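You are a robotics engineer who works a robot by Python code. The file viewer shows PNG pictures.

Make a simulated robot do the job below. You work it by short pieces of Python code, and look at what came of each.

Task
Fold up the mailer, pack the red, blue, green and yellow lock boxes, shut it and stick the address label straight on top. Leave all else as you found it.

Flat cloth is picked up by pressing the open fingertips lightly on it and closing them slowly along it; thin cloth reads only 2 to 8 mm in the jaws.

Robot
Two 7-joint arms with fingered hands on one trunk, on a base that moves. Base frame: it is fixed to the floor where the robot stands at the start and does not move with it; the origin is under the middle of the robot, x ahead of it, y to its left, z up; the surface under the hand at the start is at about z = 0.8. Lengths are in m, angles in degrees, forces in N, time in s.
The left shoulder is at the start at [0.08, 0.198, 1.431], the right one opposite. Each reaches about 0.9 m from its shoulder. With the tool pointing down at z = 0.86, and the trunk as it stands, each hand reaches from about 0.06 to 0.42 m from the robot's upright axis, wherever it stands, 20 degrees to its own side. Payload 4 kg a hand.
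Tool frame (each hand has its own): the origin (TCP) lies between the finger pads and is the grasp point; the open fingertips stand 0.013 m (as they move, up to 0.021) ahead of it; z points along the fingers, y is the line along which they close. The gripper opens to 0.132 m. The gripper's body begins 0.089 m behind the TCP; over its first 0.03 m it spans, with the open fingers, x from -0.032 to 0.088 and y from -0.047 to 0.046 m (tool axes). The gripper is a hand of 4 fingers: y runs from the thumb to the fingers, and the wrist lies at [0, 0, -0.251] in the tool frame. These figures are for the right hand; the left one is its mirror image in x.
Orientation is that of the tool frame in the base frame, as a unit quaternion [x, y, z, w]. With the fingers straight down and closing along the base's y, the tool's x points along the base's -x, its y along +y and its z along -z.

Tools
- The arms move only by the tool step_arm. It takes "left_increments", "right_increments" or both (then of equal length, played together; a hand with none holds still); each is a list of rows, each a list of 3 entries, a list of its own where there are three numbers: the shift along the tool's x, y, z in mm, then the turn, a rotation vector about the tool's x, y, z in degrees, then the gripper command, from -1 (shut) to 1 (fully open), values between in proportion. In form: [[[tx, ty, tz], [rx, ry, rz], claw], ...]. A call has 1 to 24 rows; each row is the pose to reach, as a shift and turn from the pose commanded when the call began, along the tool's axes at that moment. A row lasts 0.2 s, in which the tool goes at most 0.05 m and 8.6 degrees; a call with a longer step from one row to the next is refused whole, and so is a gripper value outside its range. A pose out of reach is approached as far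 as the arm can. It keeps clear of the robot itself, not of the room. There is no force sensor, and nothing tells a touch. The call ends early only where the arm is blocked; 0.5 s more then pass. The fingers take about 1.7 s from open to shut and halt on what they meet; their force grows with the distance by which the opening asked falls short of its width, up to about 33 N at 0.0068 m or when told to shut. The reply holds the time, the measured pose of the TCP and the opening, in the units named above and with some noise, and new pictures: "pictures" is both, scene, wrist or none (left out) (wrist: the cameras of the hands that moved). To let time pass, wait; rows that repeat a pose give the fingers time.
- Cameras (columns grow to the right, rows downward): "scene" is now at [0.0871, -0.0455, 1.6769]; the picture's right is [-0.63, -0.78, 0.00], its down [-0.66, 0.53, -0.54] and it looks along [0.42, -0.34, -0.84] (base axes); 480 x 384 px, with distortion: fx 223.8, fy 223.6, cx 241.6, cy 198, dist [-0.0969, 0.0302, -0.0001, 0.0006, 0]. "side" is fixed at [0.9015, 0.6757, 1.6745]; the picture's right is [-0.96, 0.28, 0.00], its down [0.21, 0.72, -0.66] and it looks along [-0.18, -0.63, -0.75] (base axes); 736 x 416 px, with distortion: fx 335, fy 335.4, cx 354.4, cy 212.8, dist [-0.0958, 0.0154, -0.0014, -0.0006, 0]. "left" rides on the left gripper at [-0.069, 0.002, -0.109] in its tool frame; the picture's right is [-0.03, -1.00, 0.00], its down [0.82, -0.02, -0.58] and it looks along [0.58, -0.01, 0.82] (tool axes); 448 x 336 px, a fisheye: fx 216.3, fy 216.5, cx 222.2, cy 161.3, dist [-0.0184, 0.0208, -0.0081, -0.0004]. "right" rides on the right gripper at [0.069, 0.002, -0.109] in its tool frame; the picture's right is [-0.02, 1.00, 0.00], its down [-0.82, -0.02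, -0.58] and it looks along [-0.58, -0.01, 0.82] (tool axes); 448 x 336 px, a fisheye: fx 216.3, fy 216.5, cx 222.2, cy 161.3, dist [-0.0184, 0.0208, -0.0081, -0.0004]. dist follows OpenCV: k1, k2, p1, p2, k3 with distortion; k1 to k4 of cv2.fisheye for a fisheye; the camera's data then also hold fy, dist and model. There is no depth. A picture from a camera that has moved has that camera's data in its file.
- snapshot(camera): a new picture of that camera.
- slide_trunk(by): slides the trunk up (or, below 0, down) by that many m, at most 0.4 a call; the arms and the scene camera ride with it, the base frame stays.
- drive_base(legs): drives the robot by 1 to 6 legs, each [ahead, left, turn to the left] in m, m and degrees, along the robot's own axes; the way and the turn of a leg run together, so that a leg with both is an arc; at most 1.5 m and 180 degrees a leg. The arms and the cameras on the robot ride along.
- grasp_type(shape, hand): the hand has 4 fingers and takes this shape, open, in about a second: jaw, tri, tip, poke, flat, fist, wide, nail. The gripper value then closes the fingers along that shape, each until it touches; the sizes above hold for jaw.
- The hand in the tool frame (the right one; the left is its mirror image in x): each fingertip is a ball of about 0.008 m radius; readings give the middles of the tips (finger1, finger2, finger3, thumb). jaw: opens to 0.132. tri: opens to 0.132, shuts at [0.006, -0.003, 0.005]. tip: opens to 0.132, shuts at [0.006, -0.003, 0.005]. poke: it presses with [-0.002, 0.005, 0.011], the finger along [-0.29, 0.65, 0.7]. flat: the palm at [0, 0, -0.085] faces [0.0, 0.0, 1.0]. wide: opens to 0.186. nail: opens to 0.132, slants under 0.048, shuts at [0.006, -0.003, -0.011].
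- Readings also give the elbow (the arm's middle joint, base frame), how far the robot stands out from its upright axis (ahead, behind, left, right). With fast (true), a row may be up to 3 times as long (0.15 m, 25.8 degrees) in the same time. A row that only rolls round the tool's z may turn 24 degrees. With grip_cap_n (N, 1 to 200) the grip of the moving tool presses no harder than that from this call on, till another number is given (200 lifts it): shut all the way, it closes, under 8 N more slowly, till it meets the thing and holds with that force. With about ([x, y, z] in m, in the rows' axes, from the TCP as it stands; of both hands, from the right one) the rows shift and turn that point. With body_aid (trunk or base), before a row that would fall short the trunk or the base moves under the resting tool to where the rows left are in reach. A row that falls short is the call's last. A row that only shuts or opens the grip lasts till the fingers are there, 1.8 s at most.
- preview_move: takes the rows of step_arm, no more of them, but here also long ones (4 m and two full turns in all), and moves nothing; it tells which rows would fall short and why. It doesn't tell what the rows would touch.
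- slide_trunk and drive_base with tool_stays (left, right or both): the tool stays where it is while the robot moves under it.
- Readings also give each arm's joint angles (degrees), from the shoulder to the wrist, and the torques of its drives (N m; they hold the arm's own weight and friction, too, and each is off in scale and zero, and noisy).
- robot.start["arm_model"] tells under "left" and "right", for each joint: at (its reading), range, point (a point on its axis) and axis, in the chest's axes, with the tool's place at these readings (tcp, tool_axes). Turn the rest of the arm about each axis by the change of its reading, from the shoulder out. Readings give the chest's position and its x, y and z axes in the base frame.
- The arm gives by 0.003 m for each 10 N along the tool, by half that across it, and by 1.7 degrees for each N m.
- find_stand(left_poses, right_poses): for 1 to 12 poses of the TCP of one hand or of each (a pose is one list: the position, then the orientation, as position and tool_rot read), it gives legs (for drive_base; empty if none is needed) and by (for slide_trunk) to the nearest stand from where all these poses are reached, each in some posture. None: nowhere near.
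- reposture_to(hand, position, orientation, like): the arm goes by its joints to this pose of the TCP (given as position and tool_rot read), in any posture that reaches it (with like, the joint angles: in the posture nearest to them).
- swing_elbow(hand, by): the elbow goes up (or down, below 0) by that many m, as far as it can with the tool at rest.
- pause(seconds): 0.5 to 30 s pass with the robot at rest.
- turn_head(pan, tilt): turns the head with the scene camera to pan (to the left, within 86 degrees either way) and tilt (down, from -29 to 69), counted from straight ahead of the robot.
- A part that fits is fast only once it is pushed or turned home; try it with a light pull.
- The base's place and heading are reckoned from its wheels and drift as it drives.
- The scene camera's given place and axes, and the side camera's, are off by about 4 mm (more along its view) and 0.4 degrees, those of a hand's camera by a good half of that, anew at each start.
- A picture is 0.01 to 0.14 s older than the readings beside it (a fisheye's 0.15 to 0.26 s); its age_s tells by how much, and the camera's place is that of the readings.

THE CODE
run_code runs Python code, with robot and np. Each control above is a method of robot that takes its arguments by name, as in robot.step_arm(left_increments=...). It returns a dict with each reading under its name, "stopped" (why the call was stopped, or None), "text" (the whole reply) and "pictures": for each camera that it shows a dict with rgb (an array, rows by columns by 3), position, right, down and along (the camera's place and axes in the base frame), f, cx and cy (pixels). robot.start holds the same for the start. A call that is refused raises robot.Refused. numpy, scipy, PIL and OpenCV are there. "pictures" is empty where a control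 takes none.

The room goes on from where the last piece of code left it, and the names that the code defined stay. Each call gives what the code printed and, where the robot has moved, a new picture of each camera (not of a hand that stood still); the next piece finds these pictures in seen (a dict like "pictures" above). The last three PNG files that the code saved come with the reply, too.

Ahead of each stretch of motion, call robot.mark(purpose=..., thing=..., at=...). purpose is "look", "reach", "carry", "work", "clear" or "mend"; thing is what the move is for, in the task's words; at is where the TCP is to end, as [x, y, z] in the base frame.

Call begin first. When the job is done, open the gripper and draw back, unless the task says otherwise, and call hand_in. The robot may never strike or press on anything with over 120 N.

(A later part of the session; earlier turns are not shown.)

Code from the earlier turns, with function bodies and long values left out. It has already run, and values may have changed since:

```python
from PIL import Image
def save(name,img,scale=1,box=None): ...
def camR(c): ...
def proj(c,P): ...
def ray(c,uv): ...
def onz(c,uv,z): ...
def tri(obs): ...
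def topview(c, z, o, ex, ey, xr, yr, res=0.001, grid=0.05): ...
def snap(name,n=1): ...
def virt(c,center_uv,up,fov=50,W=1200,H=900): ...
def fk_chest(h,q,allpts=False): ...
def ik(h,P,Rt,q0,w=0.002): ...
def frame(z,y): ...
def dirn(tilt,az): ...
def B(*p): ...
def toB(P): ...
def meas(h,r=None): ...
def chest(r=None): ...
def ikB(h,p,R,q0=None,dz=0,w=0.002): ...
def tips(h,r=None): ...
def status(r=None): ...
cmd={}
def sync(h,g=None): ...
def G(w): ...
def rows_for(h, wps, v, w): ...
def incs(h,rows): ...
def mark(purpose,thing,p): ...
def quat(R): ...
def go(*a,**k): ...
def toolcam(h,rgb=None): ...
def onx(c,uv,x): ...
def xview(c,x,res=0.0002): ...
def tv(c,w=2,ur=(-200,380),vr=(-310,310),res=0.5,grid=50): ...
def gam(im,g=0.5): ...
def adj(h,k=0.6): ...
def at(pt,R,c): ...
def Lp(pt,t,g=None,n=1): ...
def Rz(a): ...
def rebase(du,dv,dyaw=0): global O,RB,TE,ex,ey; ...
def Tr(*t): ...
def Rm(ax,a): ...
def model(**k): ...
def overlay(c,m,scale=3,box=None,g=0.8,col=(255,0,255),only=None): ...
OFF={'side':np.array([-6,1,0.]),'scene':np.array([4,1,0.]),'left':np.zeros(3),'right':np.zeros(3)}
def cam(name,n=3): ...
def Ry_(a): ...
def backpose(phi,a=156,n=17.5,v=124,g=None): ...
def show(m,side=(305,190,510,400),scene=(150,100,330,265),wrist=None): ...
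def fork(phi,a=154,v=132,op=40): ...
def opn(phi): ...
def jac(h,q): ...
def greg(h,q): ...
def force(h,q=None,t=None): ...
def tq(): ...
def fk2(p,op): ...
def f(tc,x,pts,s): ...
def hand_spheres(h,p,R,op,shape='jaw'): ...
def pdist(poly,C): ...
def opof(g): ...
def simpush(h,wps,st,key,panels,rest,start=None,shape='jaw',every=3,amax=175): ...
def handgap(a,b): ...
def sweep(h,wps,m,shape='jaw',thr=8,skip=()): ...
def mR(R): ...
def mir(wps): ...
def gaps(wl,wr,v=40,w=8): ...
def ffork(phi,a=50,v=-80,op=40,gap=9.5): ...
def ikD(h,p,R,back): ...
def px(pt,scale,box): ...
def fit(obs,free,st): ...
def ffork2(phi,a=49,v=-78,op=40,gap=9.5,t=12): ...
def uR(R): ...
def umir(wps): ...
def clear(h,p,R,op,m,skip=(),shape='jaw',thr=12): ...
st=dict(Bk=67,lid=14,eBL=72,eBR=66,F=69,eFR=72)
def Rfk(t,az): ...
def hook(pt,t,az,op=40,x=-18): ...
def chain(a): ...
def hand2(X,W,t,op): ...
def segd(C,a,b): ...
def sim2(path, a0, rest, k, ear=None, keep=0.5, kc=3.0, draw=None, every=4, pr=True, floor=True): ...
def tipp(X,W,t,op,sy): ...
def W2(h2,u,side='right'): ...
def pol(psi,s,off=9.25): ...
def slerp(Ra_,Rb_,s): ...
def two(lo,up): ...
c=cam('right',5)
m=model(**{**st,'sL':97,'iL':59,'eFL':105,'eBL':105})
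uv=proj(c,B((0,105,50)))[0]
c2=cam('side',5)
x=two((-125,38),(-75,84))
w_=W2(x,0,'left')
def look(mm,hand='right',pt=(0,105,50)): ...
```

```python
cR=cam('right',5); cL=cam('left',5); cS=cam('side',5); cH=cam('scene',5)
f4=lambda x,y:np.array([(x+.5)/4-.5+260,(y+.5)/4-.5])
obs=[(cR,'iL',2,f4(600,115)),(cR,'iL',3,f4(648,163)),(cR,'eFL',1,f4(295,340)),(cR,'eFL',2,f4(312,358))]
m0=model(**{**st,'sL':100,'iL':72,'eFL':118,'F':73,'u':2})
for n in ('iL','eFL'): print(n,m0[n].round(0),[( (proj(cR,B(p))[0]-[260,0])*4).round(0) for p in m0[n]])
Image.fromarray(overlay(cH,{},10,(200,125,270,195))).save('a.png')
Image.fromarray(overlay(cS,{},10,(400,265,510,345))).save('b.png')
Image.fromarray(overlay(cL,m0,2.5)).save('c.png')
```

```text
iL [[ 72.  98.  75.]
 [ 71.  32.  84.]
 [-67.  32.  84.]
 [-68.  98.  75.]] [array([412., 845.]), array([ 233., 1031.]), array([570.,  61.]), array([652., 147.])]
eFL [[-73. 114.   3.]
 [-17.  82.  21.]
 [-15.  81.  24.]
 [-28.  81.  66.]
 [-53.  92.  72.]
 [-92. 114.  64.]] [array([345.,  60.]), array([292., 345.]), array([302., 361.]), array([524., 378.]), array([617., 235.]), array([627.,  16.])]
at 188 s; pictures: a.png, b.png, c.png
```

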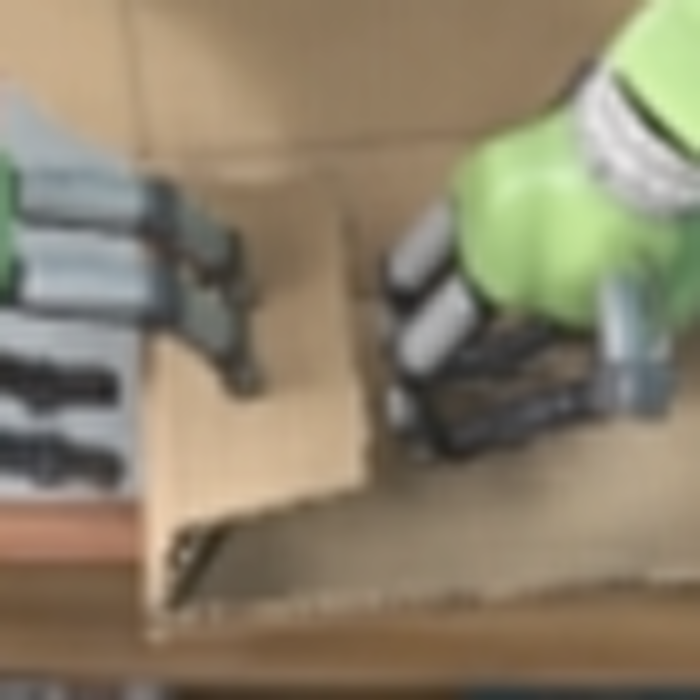

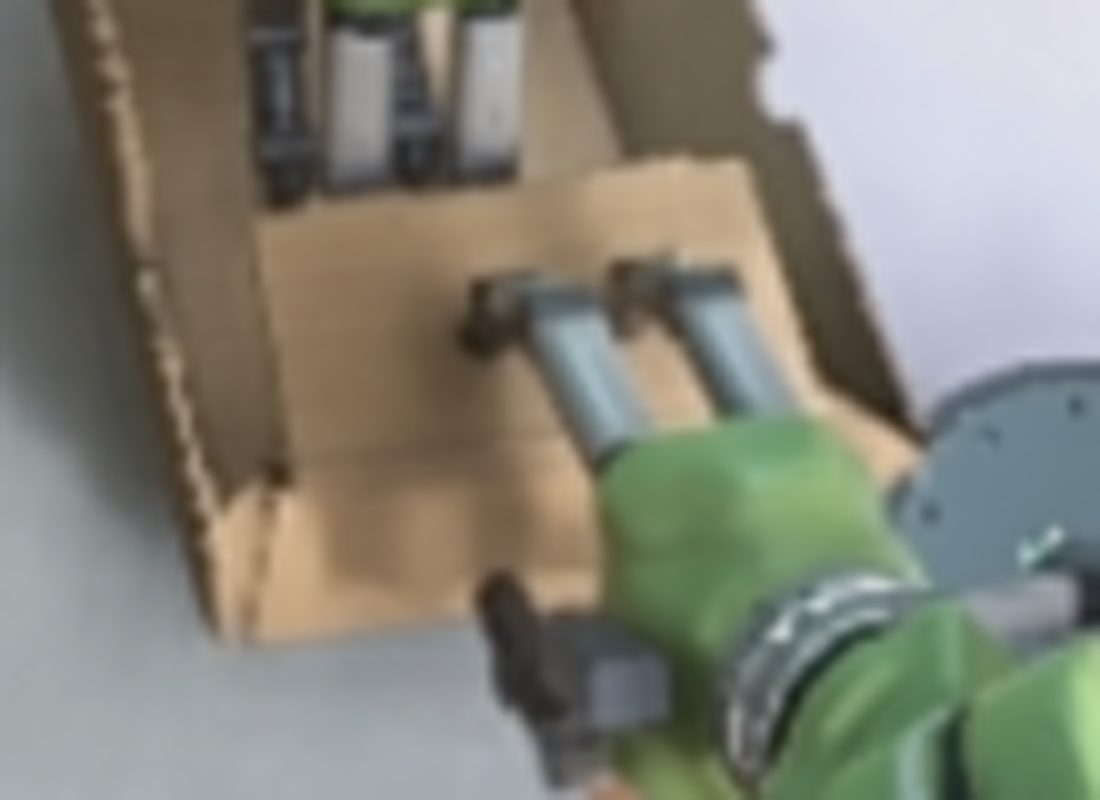

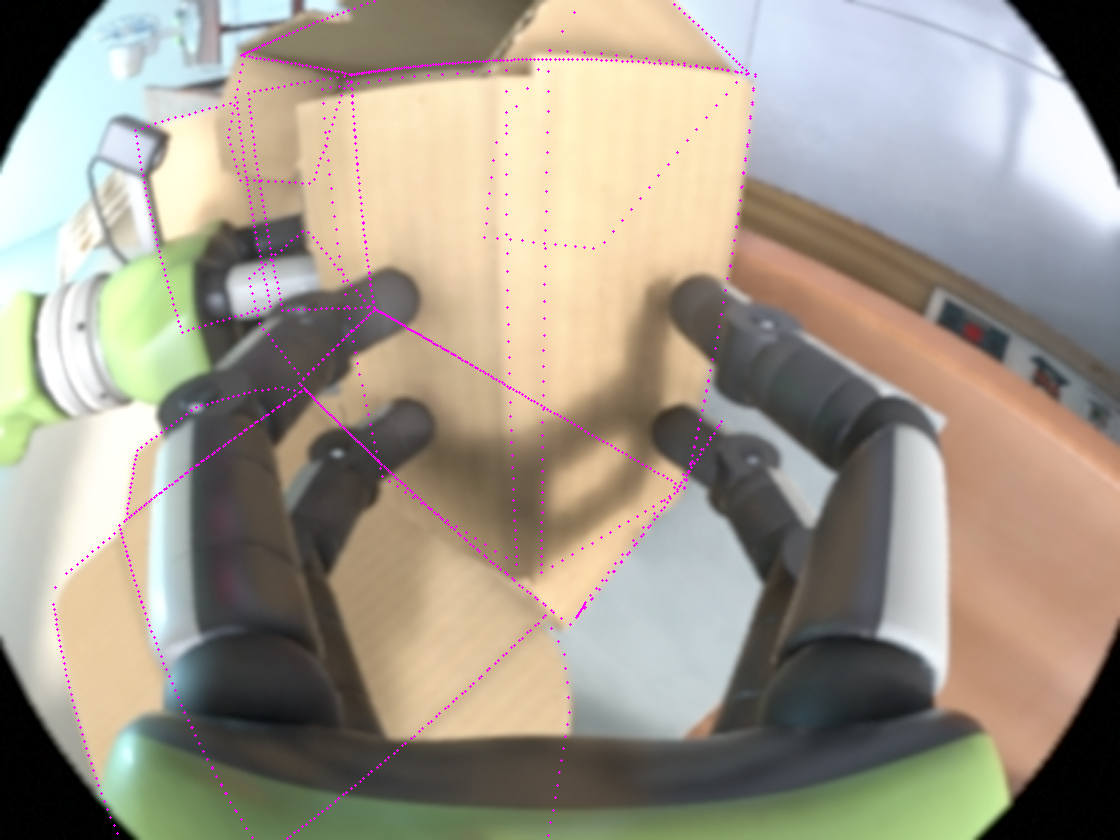

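```python
x=two((-126,32),(-85,85)); print(np.round(x,1))
w_=W2(x,0,'left'); mark('work','mailer: left inner wall',w_[0])
go(left=[w_+(5,)],v=8,w=6); tq(); print(tips('left').round(1))
look(dict(u=2,sL=92,iL=80,eFL=105,eBL=110,F=72,Bk=67))
```

```text
[-109.5   61.6   52.3   51. ]
left cmd [  0.  109.5  61.6] err [2.3 1.2 0.9] [-0.5  0.2  0.1] w 0.0516 q [12.5, 6.6, 38.2, 50.1, 95.1, -122.0, -47.8]
F left [1.1 0.1 3.7] [-0.2  -0.01 -0.06]  F right [-3.7 -1.5 18.2] [ 0.01  0.01 -0.02]
[[-15.4  85.1  87.9]
 [ 20.4  85.   87.9]
 [ 20.4 126.7  33. ]
 [-15.6 126.3  33.9]]
at 189 s; pictures: scene, left, side, a.png, b.png, c.png
```

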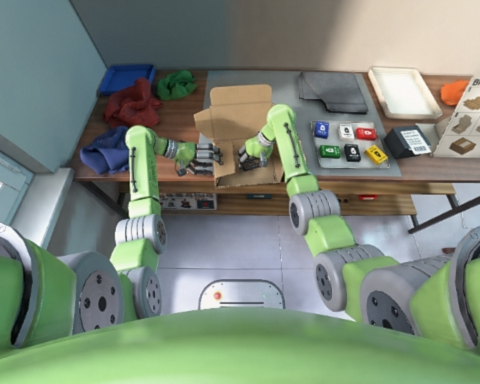

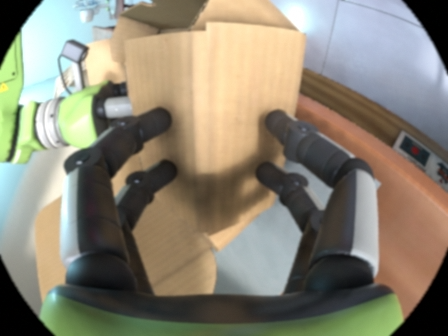

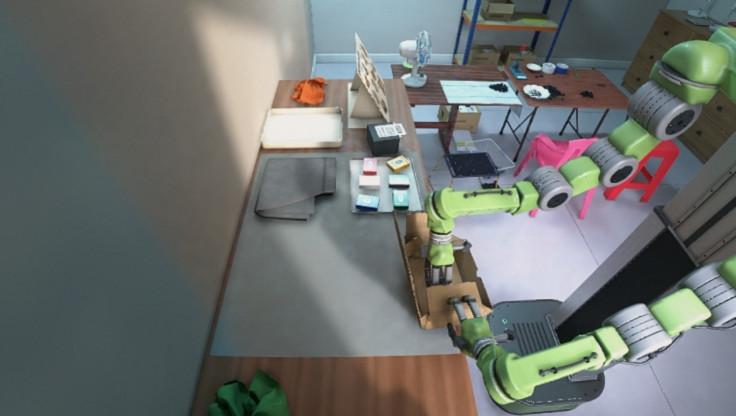

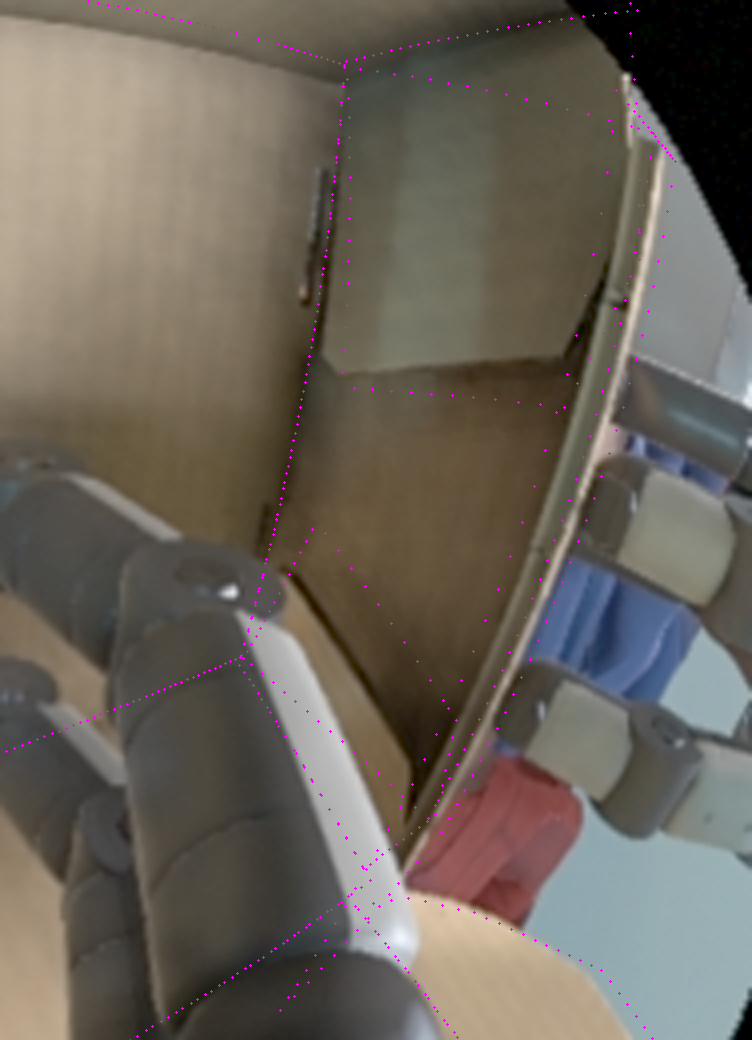

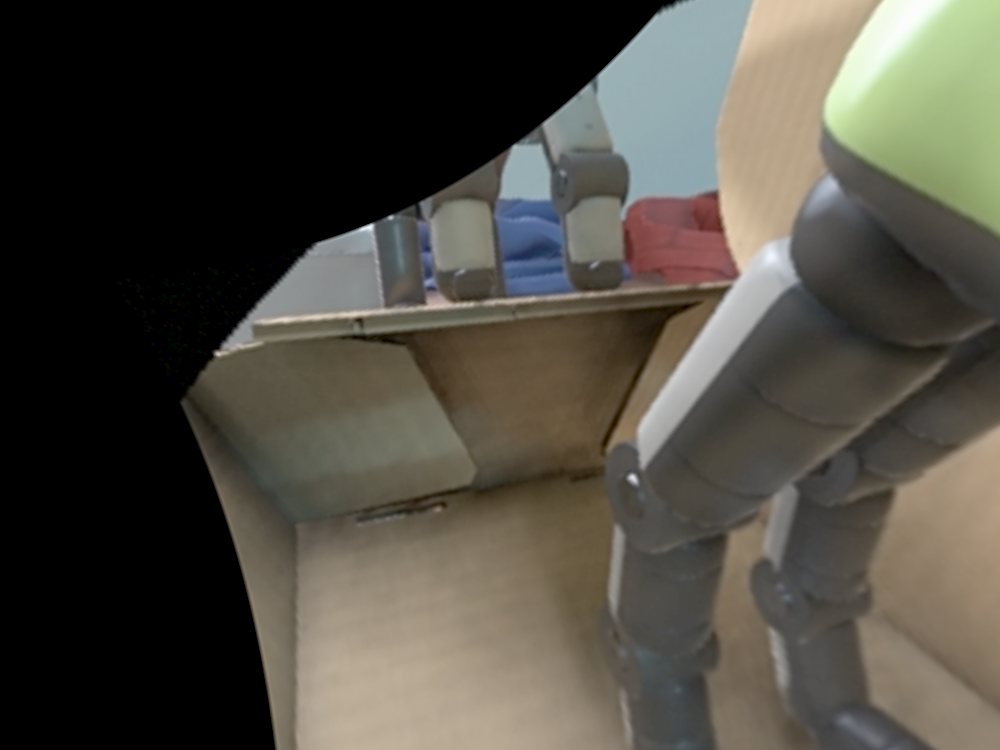

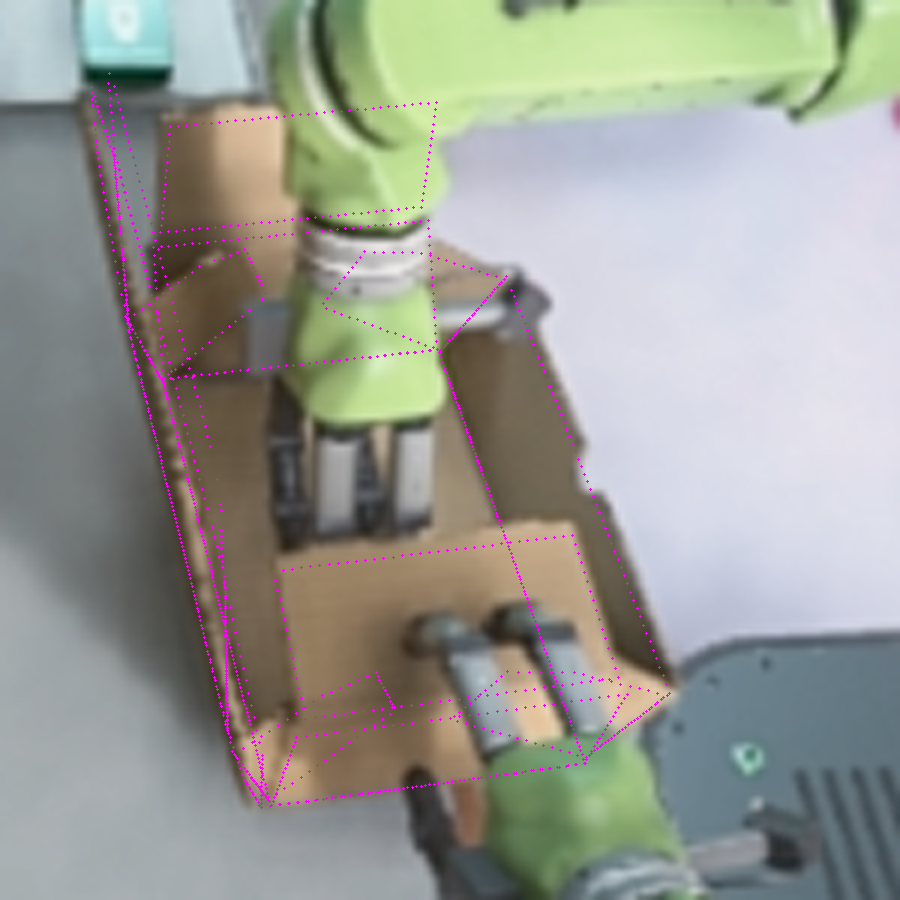

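```python
tipc=cmd['right'][0]+cmd['right'][1]@np.array([0,-8,5]); print(tipc, tips('right').round(1))
def holdp(tau,dv=0,dw=0):
    R=Rfk(tau,90); return (at(tipc+[0,np.radians(25-tau)*8+dv,dw],R,(0,-8,5)),R,-1)
hr=holdp(7)
xa=two((-126,34),(-84,91)); xb=two((-126,34),(-74,93))
wl=[W2(xa,0,'left')+(4,),W2(xb,0,'left')+(4,)]
gaps(wl,[hr+(7,)])
C,r,nm=hand_spheres('right',hr[0]+[0,0,10],hr[1],0)
for w0 in (60,70,80,90,100):
    k=np.abs(C[:,2]-w0)<r; print(w0,(C[k,1]+np.sqrt(r[k]**2-(C[k,2]-w0)**2)).max().round(1))
mark('work','mailer: left inner wall',wl[-1][0])
go(left=wl,right=[hr+(7,)],v=8,w=6); tq(); print(tips('left').round(1))
look(dict(u=2,sL=90,iL=78,eFL=98,eBL=100,F=70,Bk=67))
```

```text
[14.     -8.1374 -1.9125] [[-0.7  1.8 12.8]
 [35.5  1.9 12.5]
 [35.2 -5.4  9.7]
 [-2.2 -6.3 10.7]]
hand gaps [55, 53, 51, 49, 45, 40, 34, 32]
60 45.6
70 43.6
80 41.0
90 37.7
100 35.5
left cmd [  0.  103.8  66.8] err [0.2 1.6 0.2] [-0.5 -0.1 -0. ] w 0.0629 q [10.7, 5.3, 40.4, 52.1, 92.0, -122.6, -45.1]
right cmd [14.   1.7  4. ] err [ 2.7  0.1 12.5] [ 0.2 -0.8 -0.2] w 0.0003 q [-17.5, 22.7, 32.7, 41.7, 45.9, -116.5, -38.3]
F left [-0.3  2.4  2.1] [-0.17 -0.08  0.06]  F right [-4.  -4.3 23.2] [ 0.13 -0.09 -0.08]
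[[-17.3  74.4  94.8]
 [ 18.5  74.4  95.2]
 [ 17.7 127.7  35.2]
 [-18.2 127.3  34.4]]
at 191 s; pictures: scene, right, left, side, a.png, b.png, c.png
```

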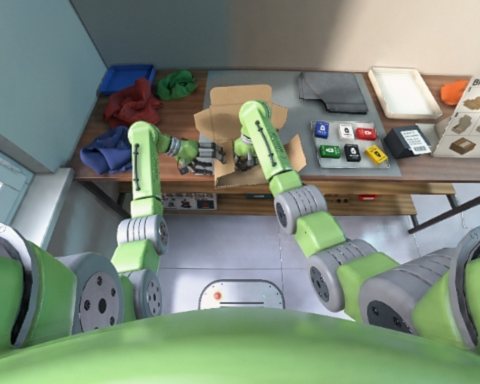

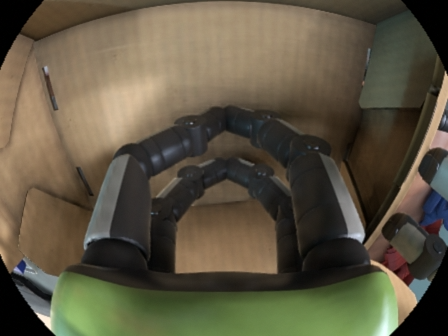

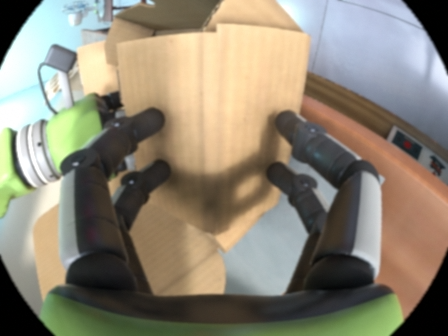

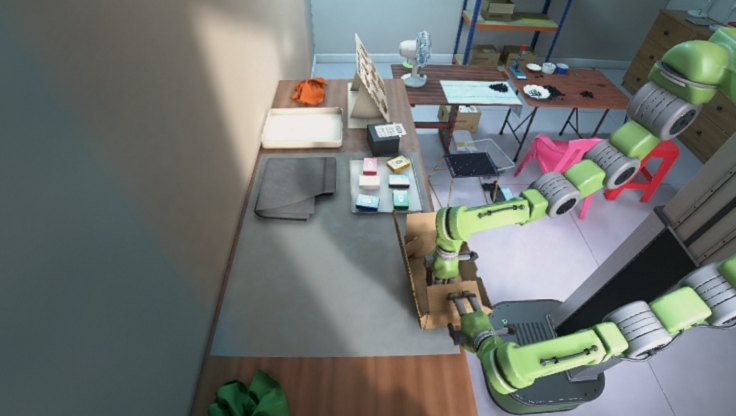

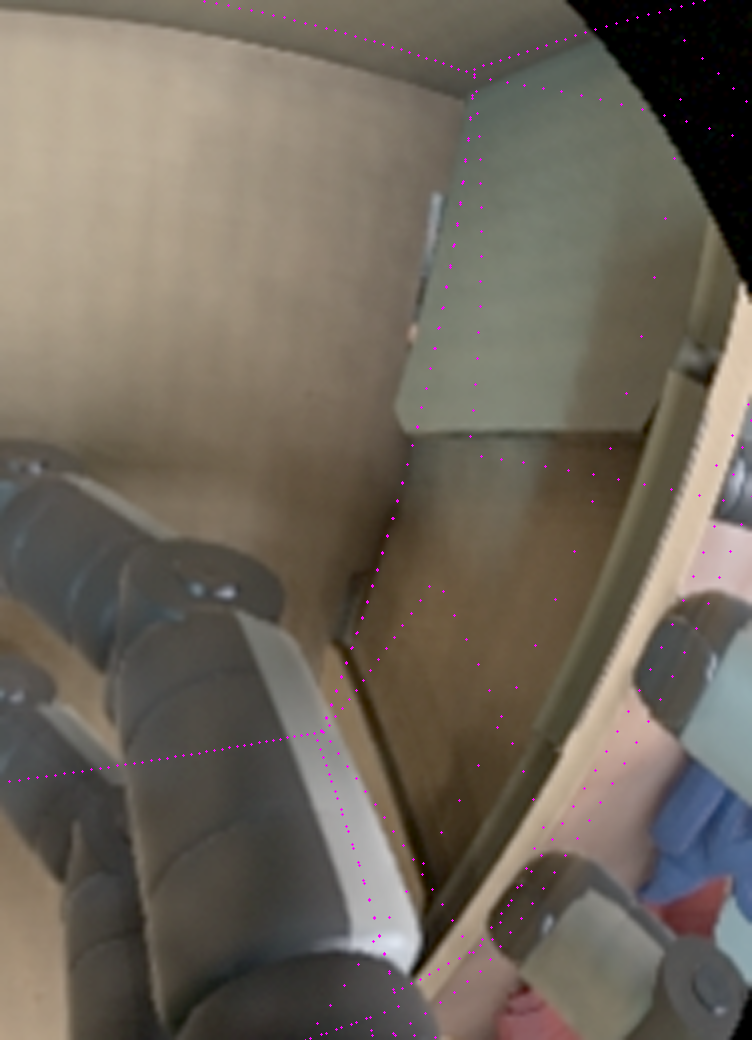

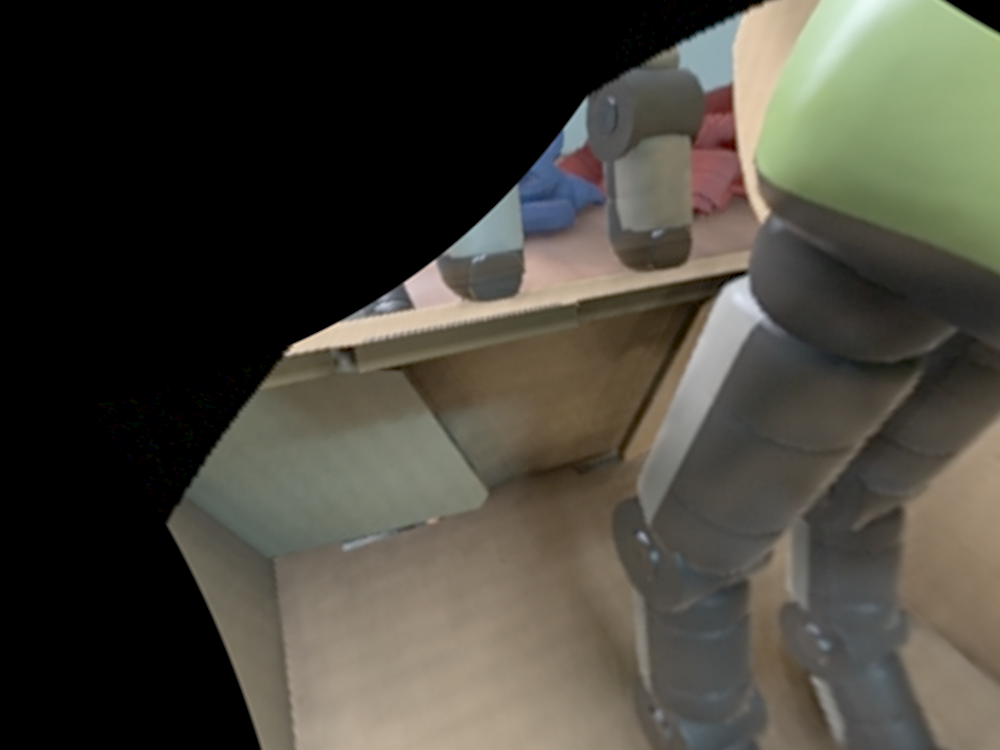

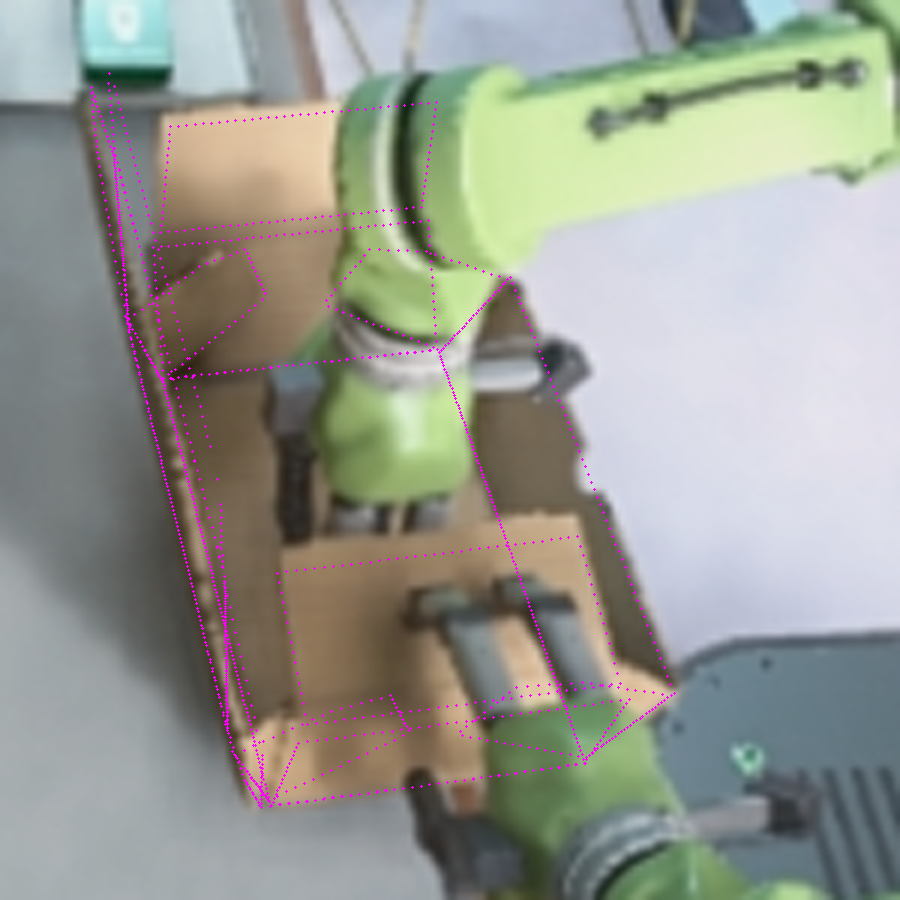

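```python
hr=holdp(0,dw=1.5)
gaps(None,[hr+(4,)])
mark('work','mailer: left inner wall',hr[0])
go(right=[hr+(4,)],v=8,w=6); tq(); print(tips('left').round(1))
look(dict(u=2,sL=88,iL=76,eFL=95,eBL=95,F=69,Bk=66))
Image.fromarray(overlay(cam('left'),model(**{**st,**dict(u=2,sL=88,iL=76,eFL=95,eBL=95,F=69,Bk=66)}),2.2)).save('b.png')
```

```text
hand gaps [29, 26, 22, 18]
right cmd [14.   3.4  4.6] err [ 4.2 -0.6 12.6] [ 1.1 -0.7 -0.4] w 0.0003 q [-20.5, 24.9, 31.6, 39.8, 40.2, -117.4, -35.4]
F left [-0.9  3.9  5.5] [-0.04 -0.11  0.12]  F right [-2.5 -7.3 22.3] [ 0.45  0.18 -0.11]
[[-16.7  76.   96.2]
 [ 19.3  76.8  95.7]
 [ 19.3 128.   37.1]
 [-16.6 127.6  36.2]]
at 193 s; pictures: scene, right, side, a.png, c.png, b.png
```

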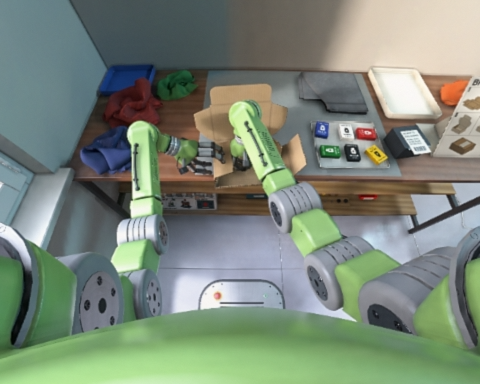

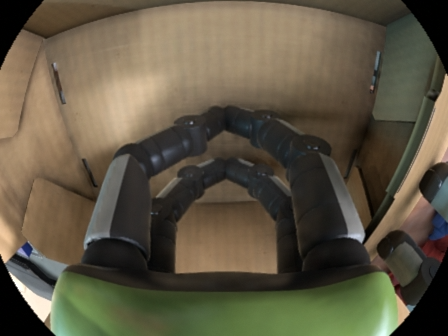

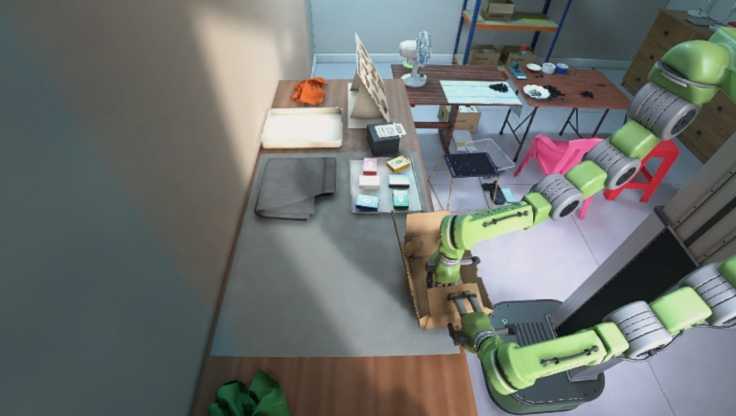

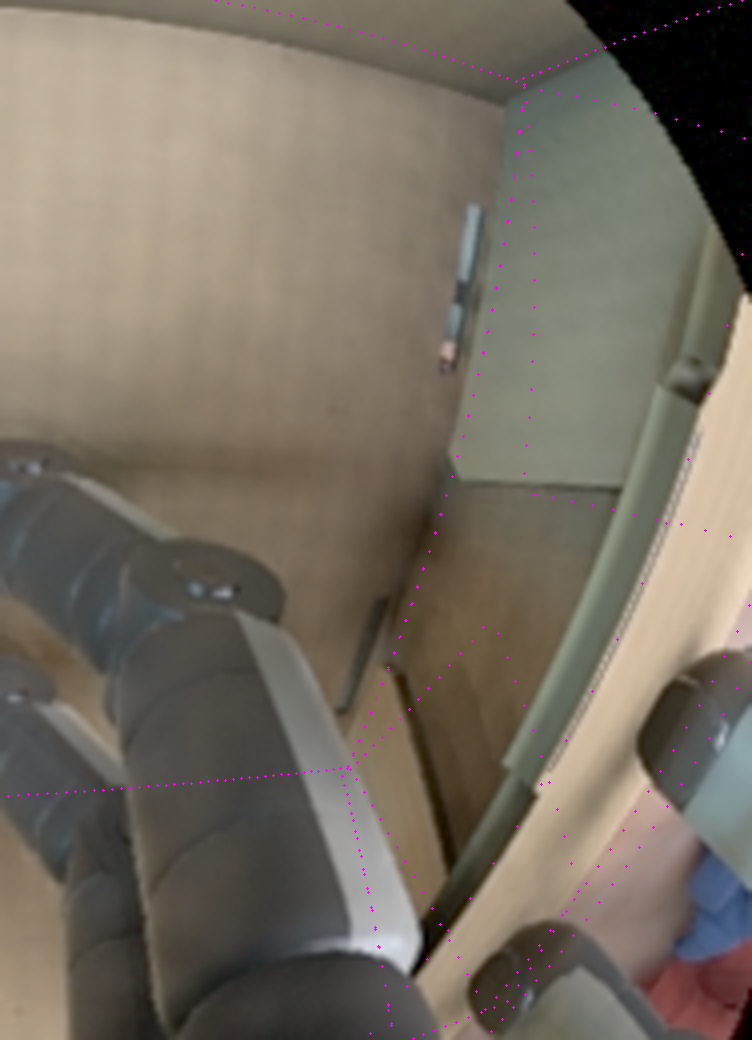

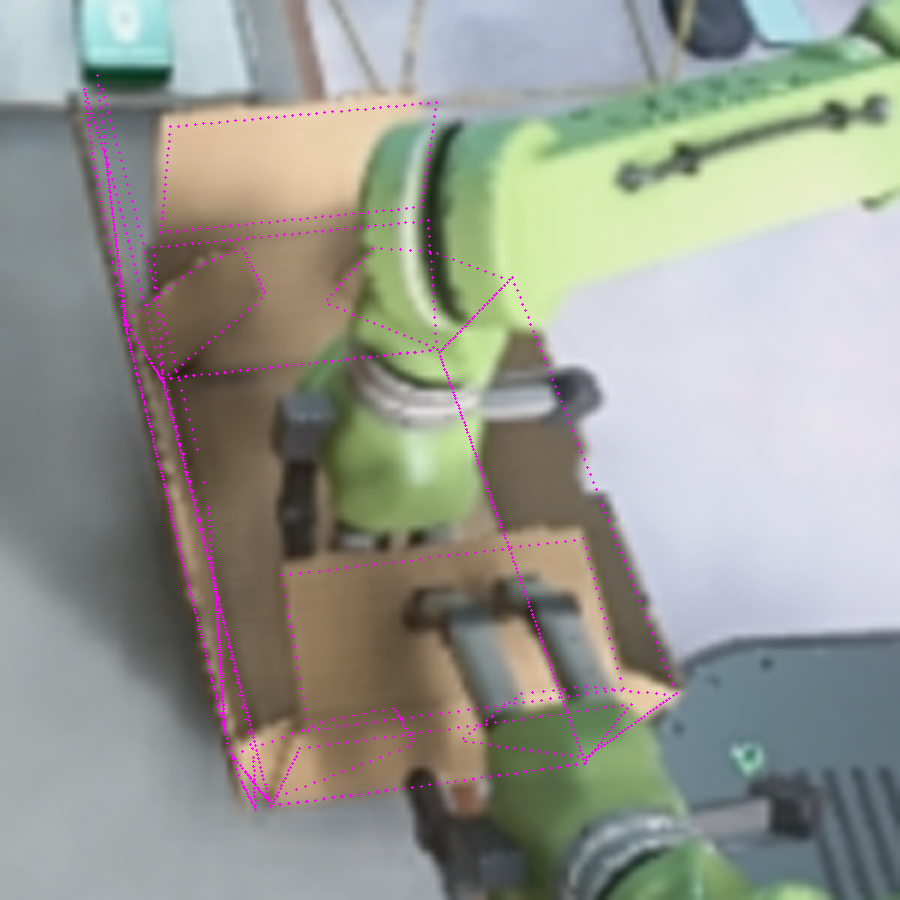

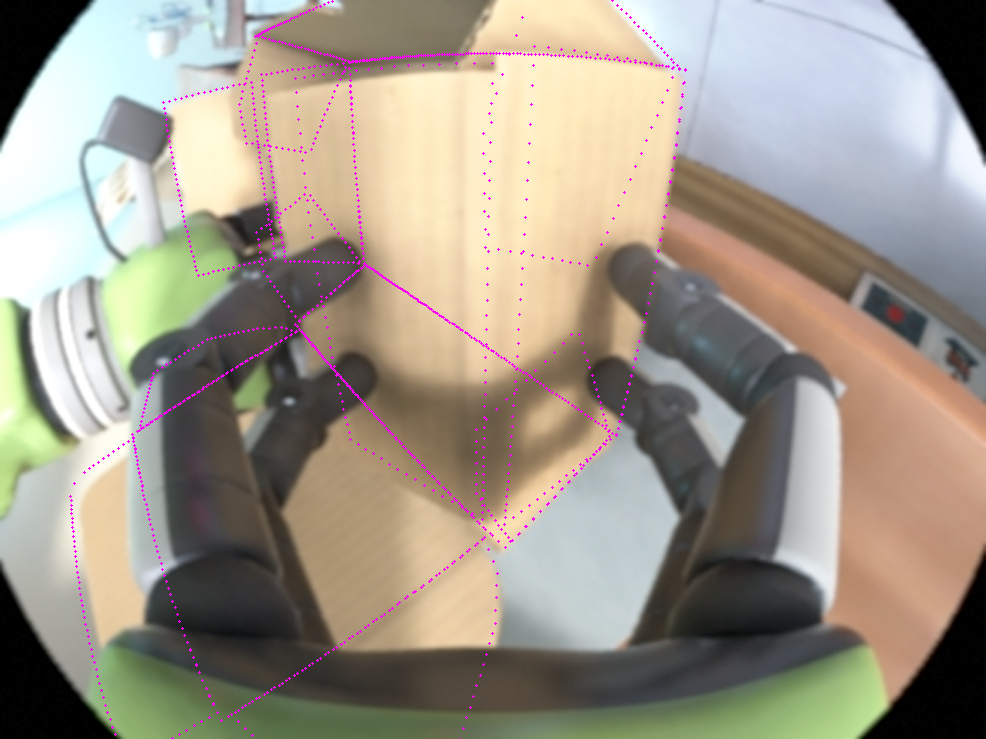

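```python
cR=cam('right',6)
im=tv(cR,2.5,(-100,100),(-140,140),0.2,10)
Image.fromarray(gam(im,0.55)).save('a.png')
Image.fromarray(overlay(cR,{},5,(300,0,448,280),g=0.55)).save('b.png')
print(toB(cR['position']),OFF)
```

```text
[-53.2716   1.8353 125.5   ] {'side': array([-6.,  1.,  0.]), 'scene': array([4., 1., 0.]), 'left': array([0., 0., 0.]), 'right': array([0., 0., 0.])}
at 193 s; pictures: a.png, b.png
```

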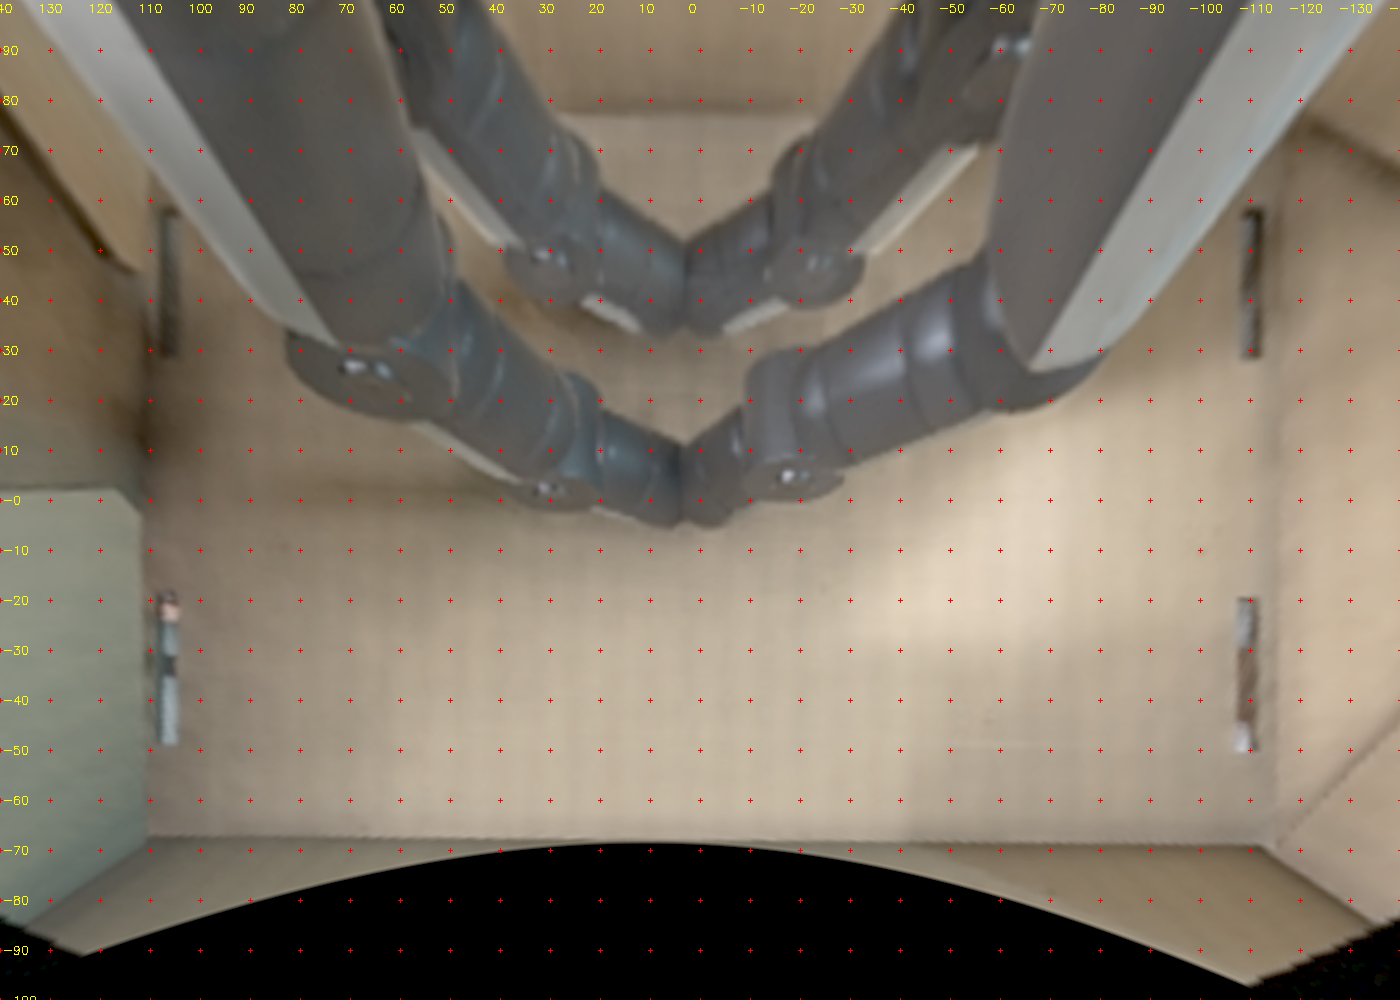

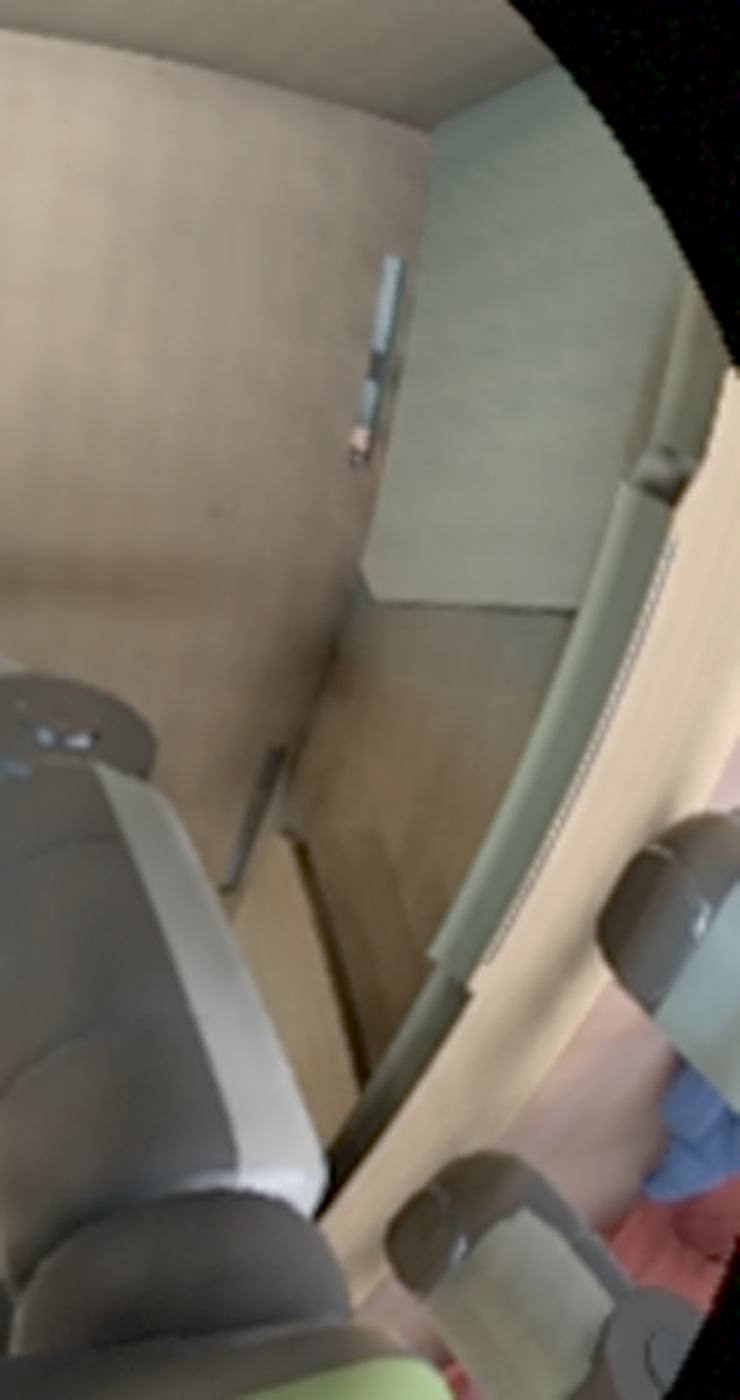

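```python
tipc=tipc-np.array([4.6,-1.8,0]); rebase(4.6,-1.8,0)
OFF['side']=np.array([-3.,0,0]); OFF['scene']=np.array([7.,0,0])
cL=cam('left',5); cH=cam('scene',6); cR=cam('right',5)
mm=dict(sL=92,iL=72,eFL=107,eBL=110,F=68,Bk=66,sR=39,iR=28)
m=model(**{**st,**mm})
Image.fromarray(overlay(cH,m,10,(200,125,290,195))).save('a.png')
Image.fromarray(overlay(cL,m,4,(90,0,340,260),only=('sL','iL','eFL','front'))).save('b.png')
Image.fromarray(overlay(cR,m,5,(300,0,448,280),g=0.55,only=('sL','iL','eFL','eBL','base'))).save('c.png')
print(tips('left').round(1),tips('right').round(1))
```

```text
[[-21.3  77.8  96.2]
 [ 14.7  78.6  95.7]
 [ 14.7 129.8  37.1]
 [-21.2 129.4  36.2]] [[-4.1  8.8 12.9]
 [31.9  9.4 12.5]
 [31.7  0.4 12. ]
 [-5.9 -0.3 14.3]]
at 193 s; pictures: a.png, b.png, c.png
```

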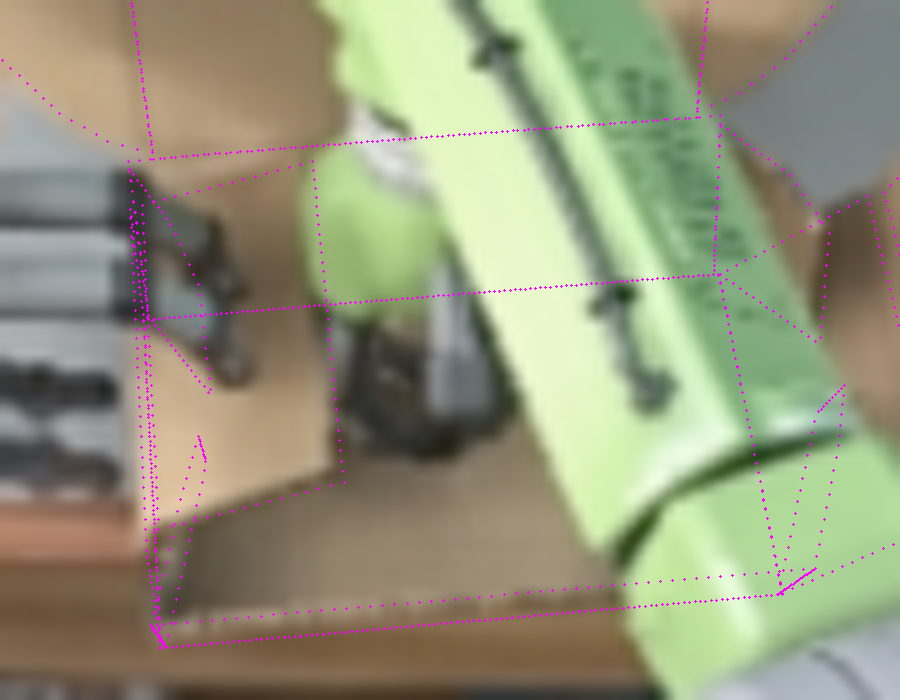

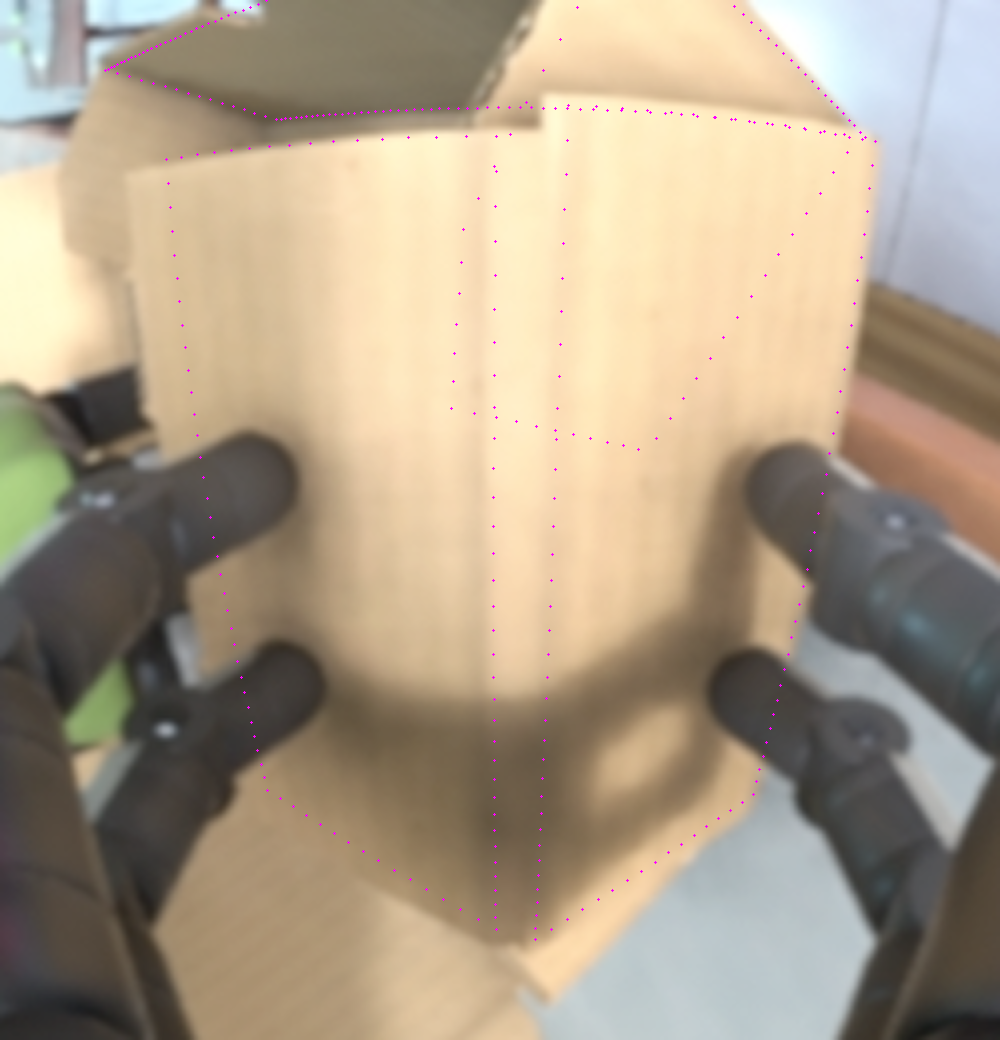

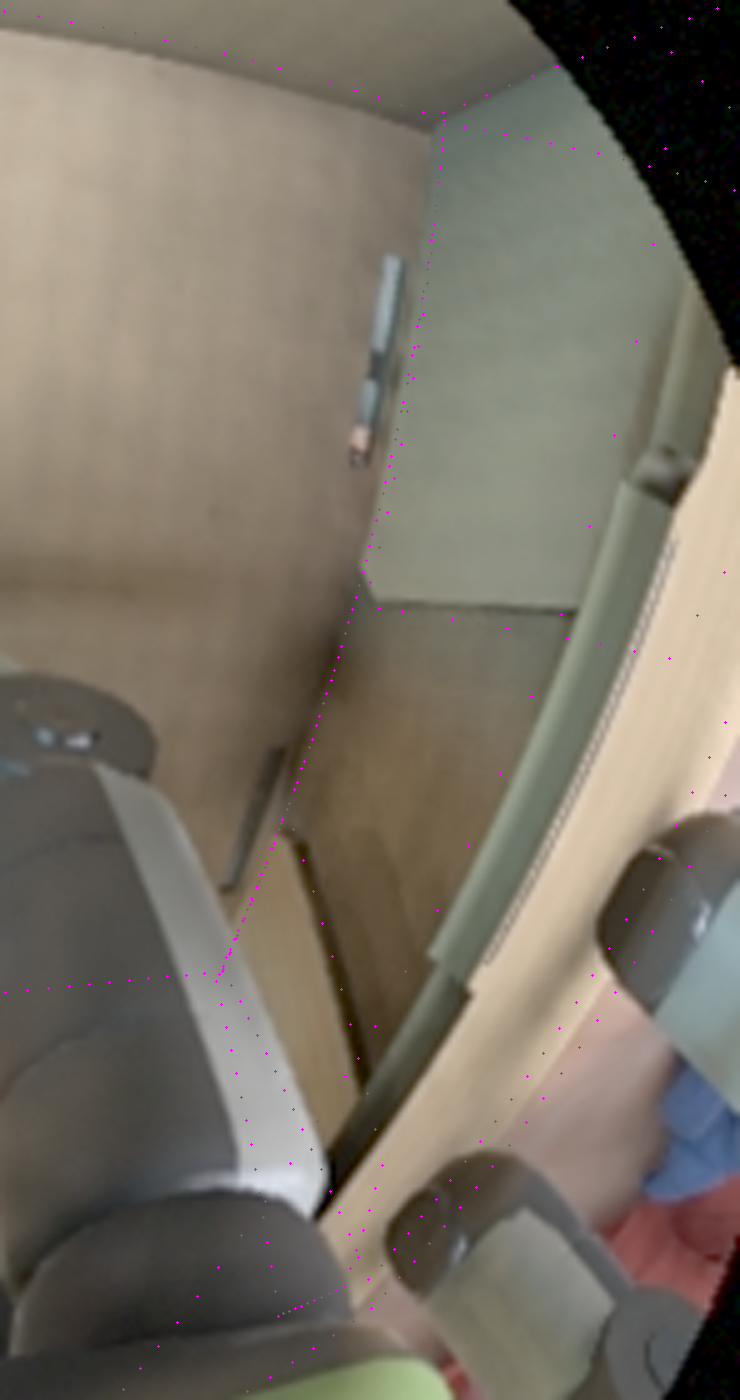

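```python
xa=two((-127.5,33),(-74,85)); xb=two((-127.5,32),(-72,77)); print(np.round([xa,xb],1))
wl=[W2(xa,-3,'left')+(4,),W2(xb,-2,'left')+(4,)]
wr_=[holdp(2.5,dw=1)+(4,),holdp(5,dw=0.5)+(4,)]
gaps(wl,wr_)
mark('work','mailer: left inner wall',wl[-1][0])
go(left=wl,right=wr_,v=8,w=6); tq(); print(tips('left').round(1))
mm=dict(sL=90,iL=97,eFL=107,eBL=110,F=72,Bk=70,sR=39,iR=28)
look(mm)
Image.fromarray(overlay(cam('left'),model(**{**st,**mm}),2.2)).save('b.png')
```

```text
[[-104.2   62.6   44.2   58.6]
 [-102.9   58.4   39.    55.5]]
hand gaps [20, 21, 22, 22, 22, 22, 21, 21]
left cmd [ -2.  102.9  58.4] err [ 1.1  2.2 11.1] [-1.9 -0.8 -0.3] w 0.0501 q [7.4, 5.2, 42.8, 53.8, 84.8, -123.9, -40.9]
right cmd [9.4 4.  4.3] err [ 4.5 -0.7 12.1] [ 1.  -0.5 -0.5] w 0.0003 q [-18.1, 23.7, 32.1, 40.6, 44.5, -116.1, -38.0]
F left [-5.6  5.1 22.2] [-0.18 -0.24  0.04]  F right [ 4.4 -4.2 16.3] [ 0.25  0.1  -0.29]
[[-19.6  73.4  92.4]
 [ 16.8  73.3  91. ]
 [ 17.3 122.2  50.6]
 [-18.3 124.2  47.6]]
at 195 s; pictures: scene, right, left, side, a.png, c.png, b.png
```

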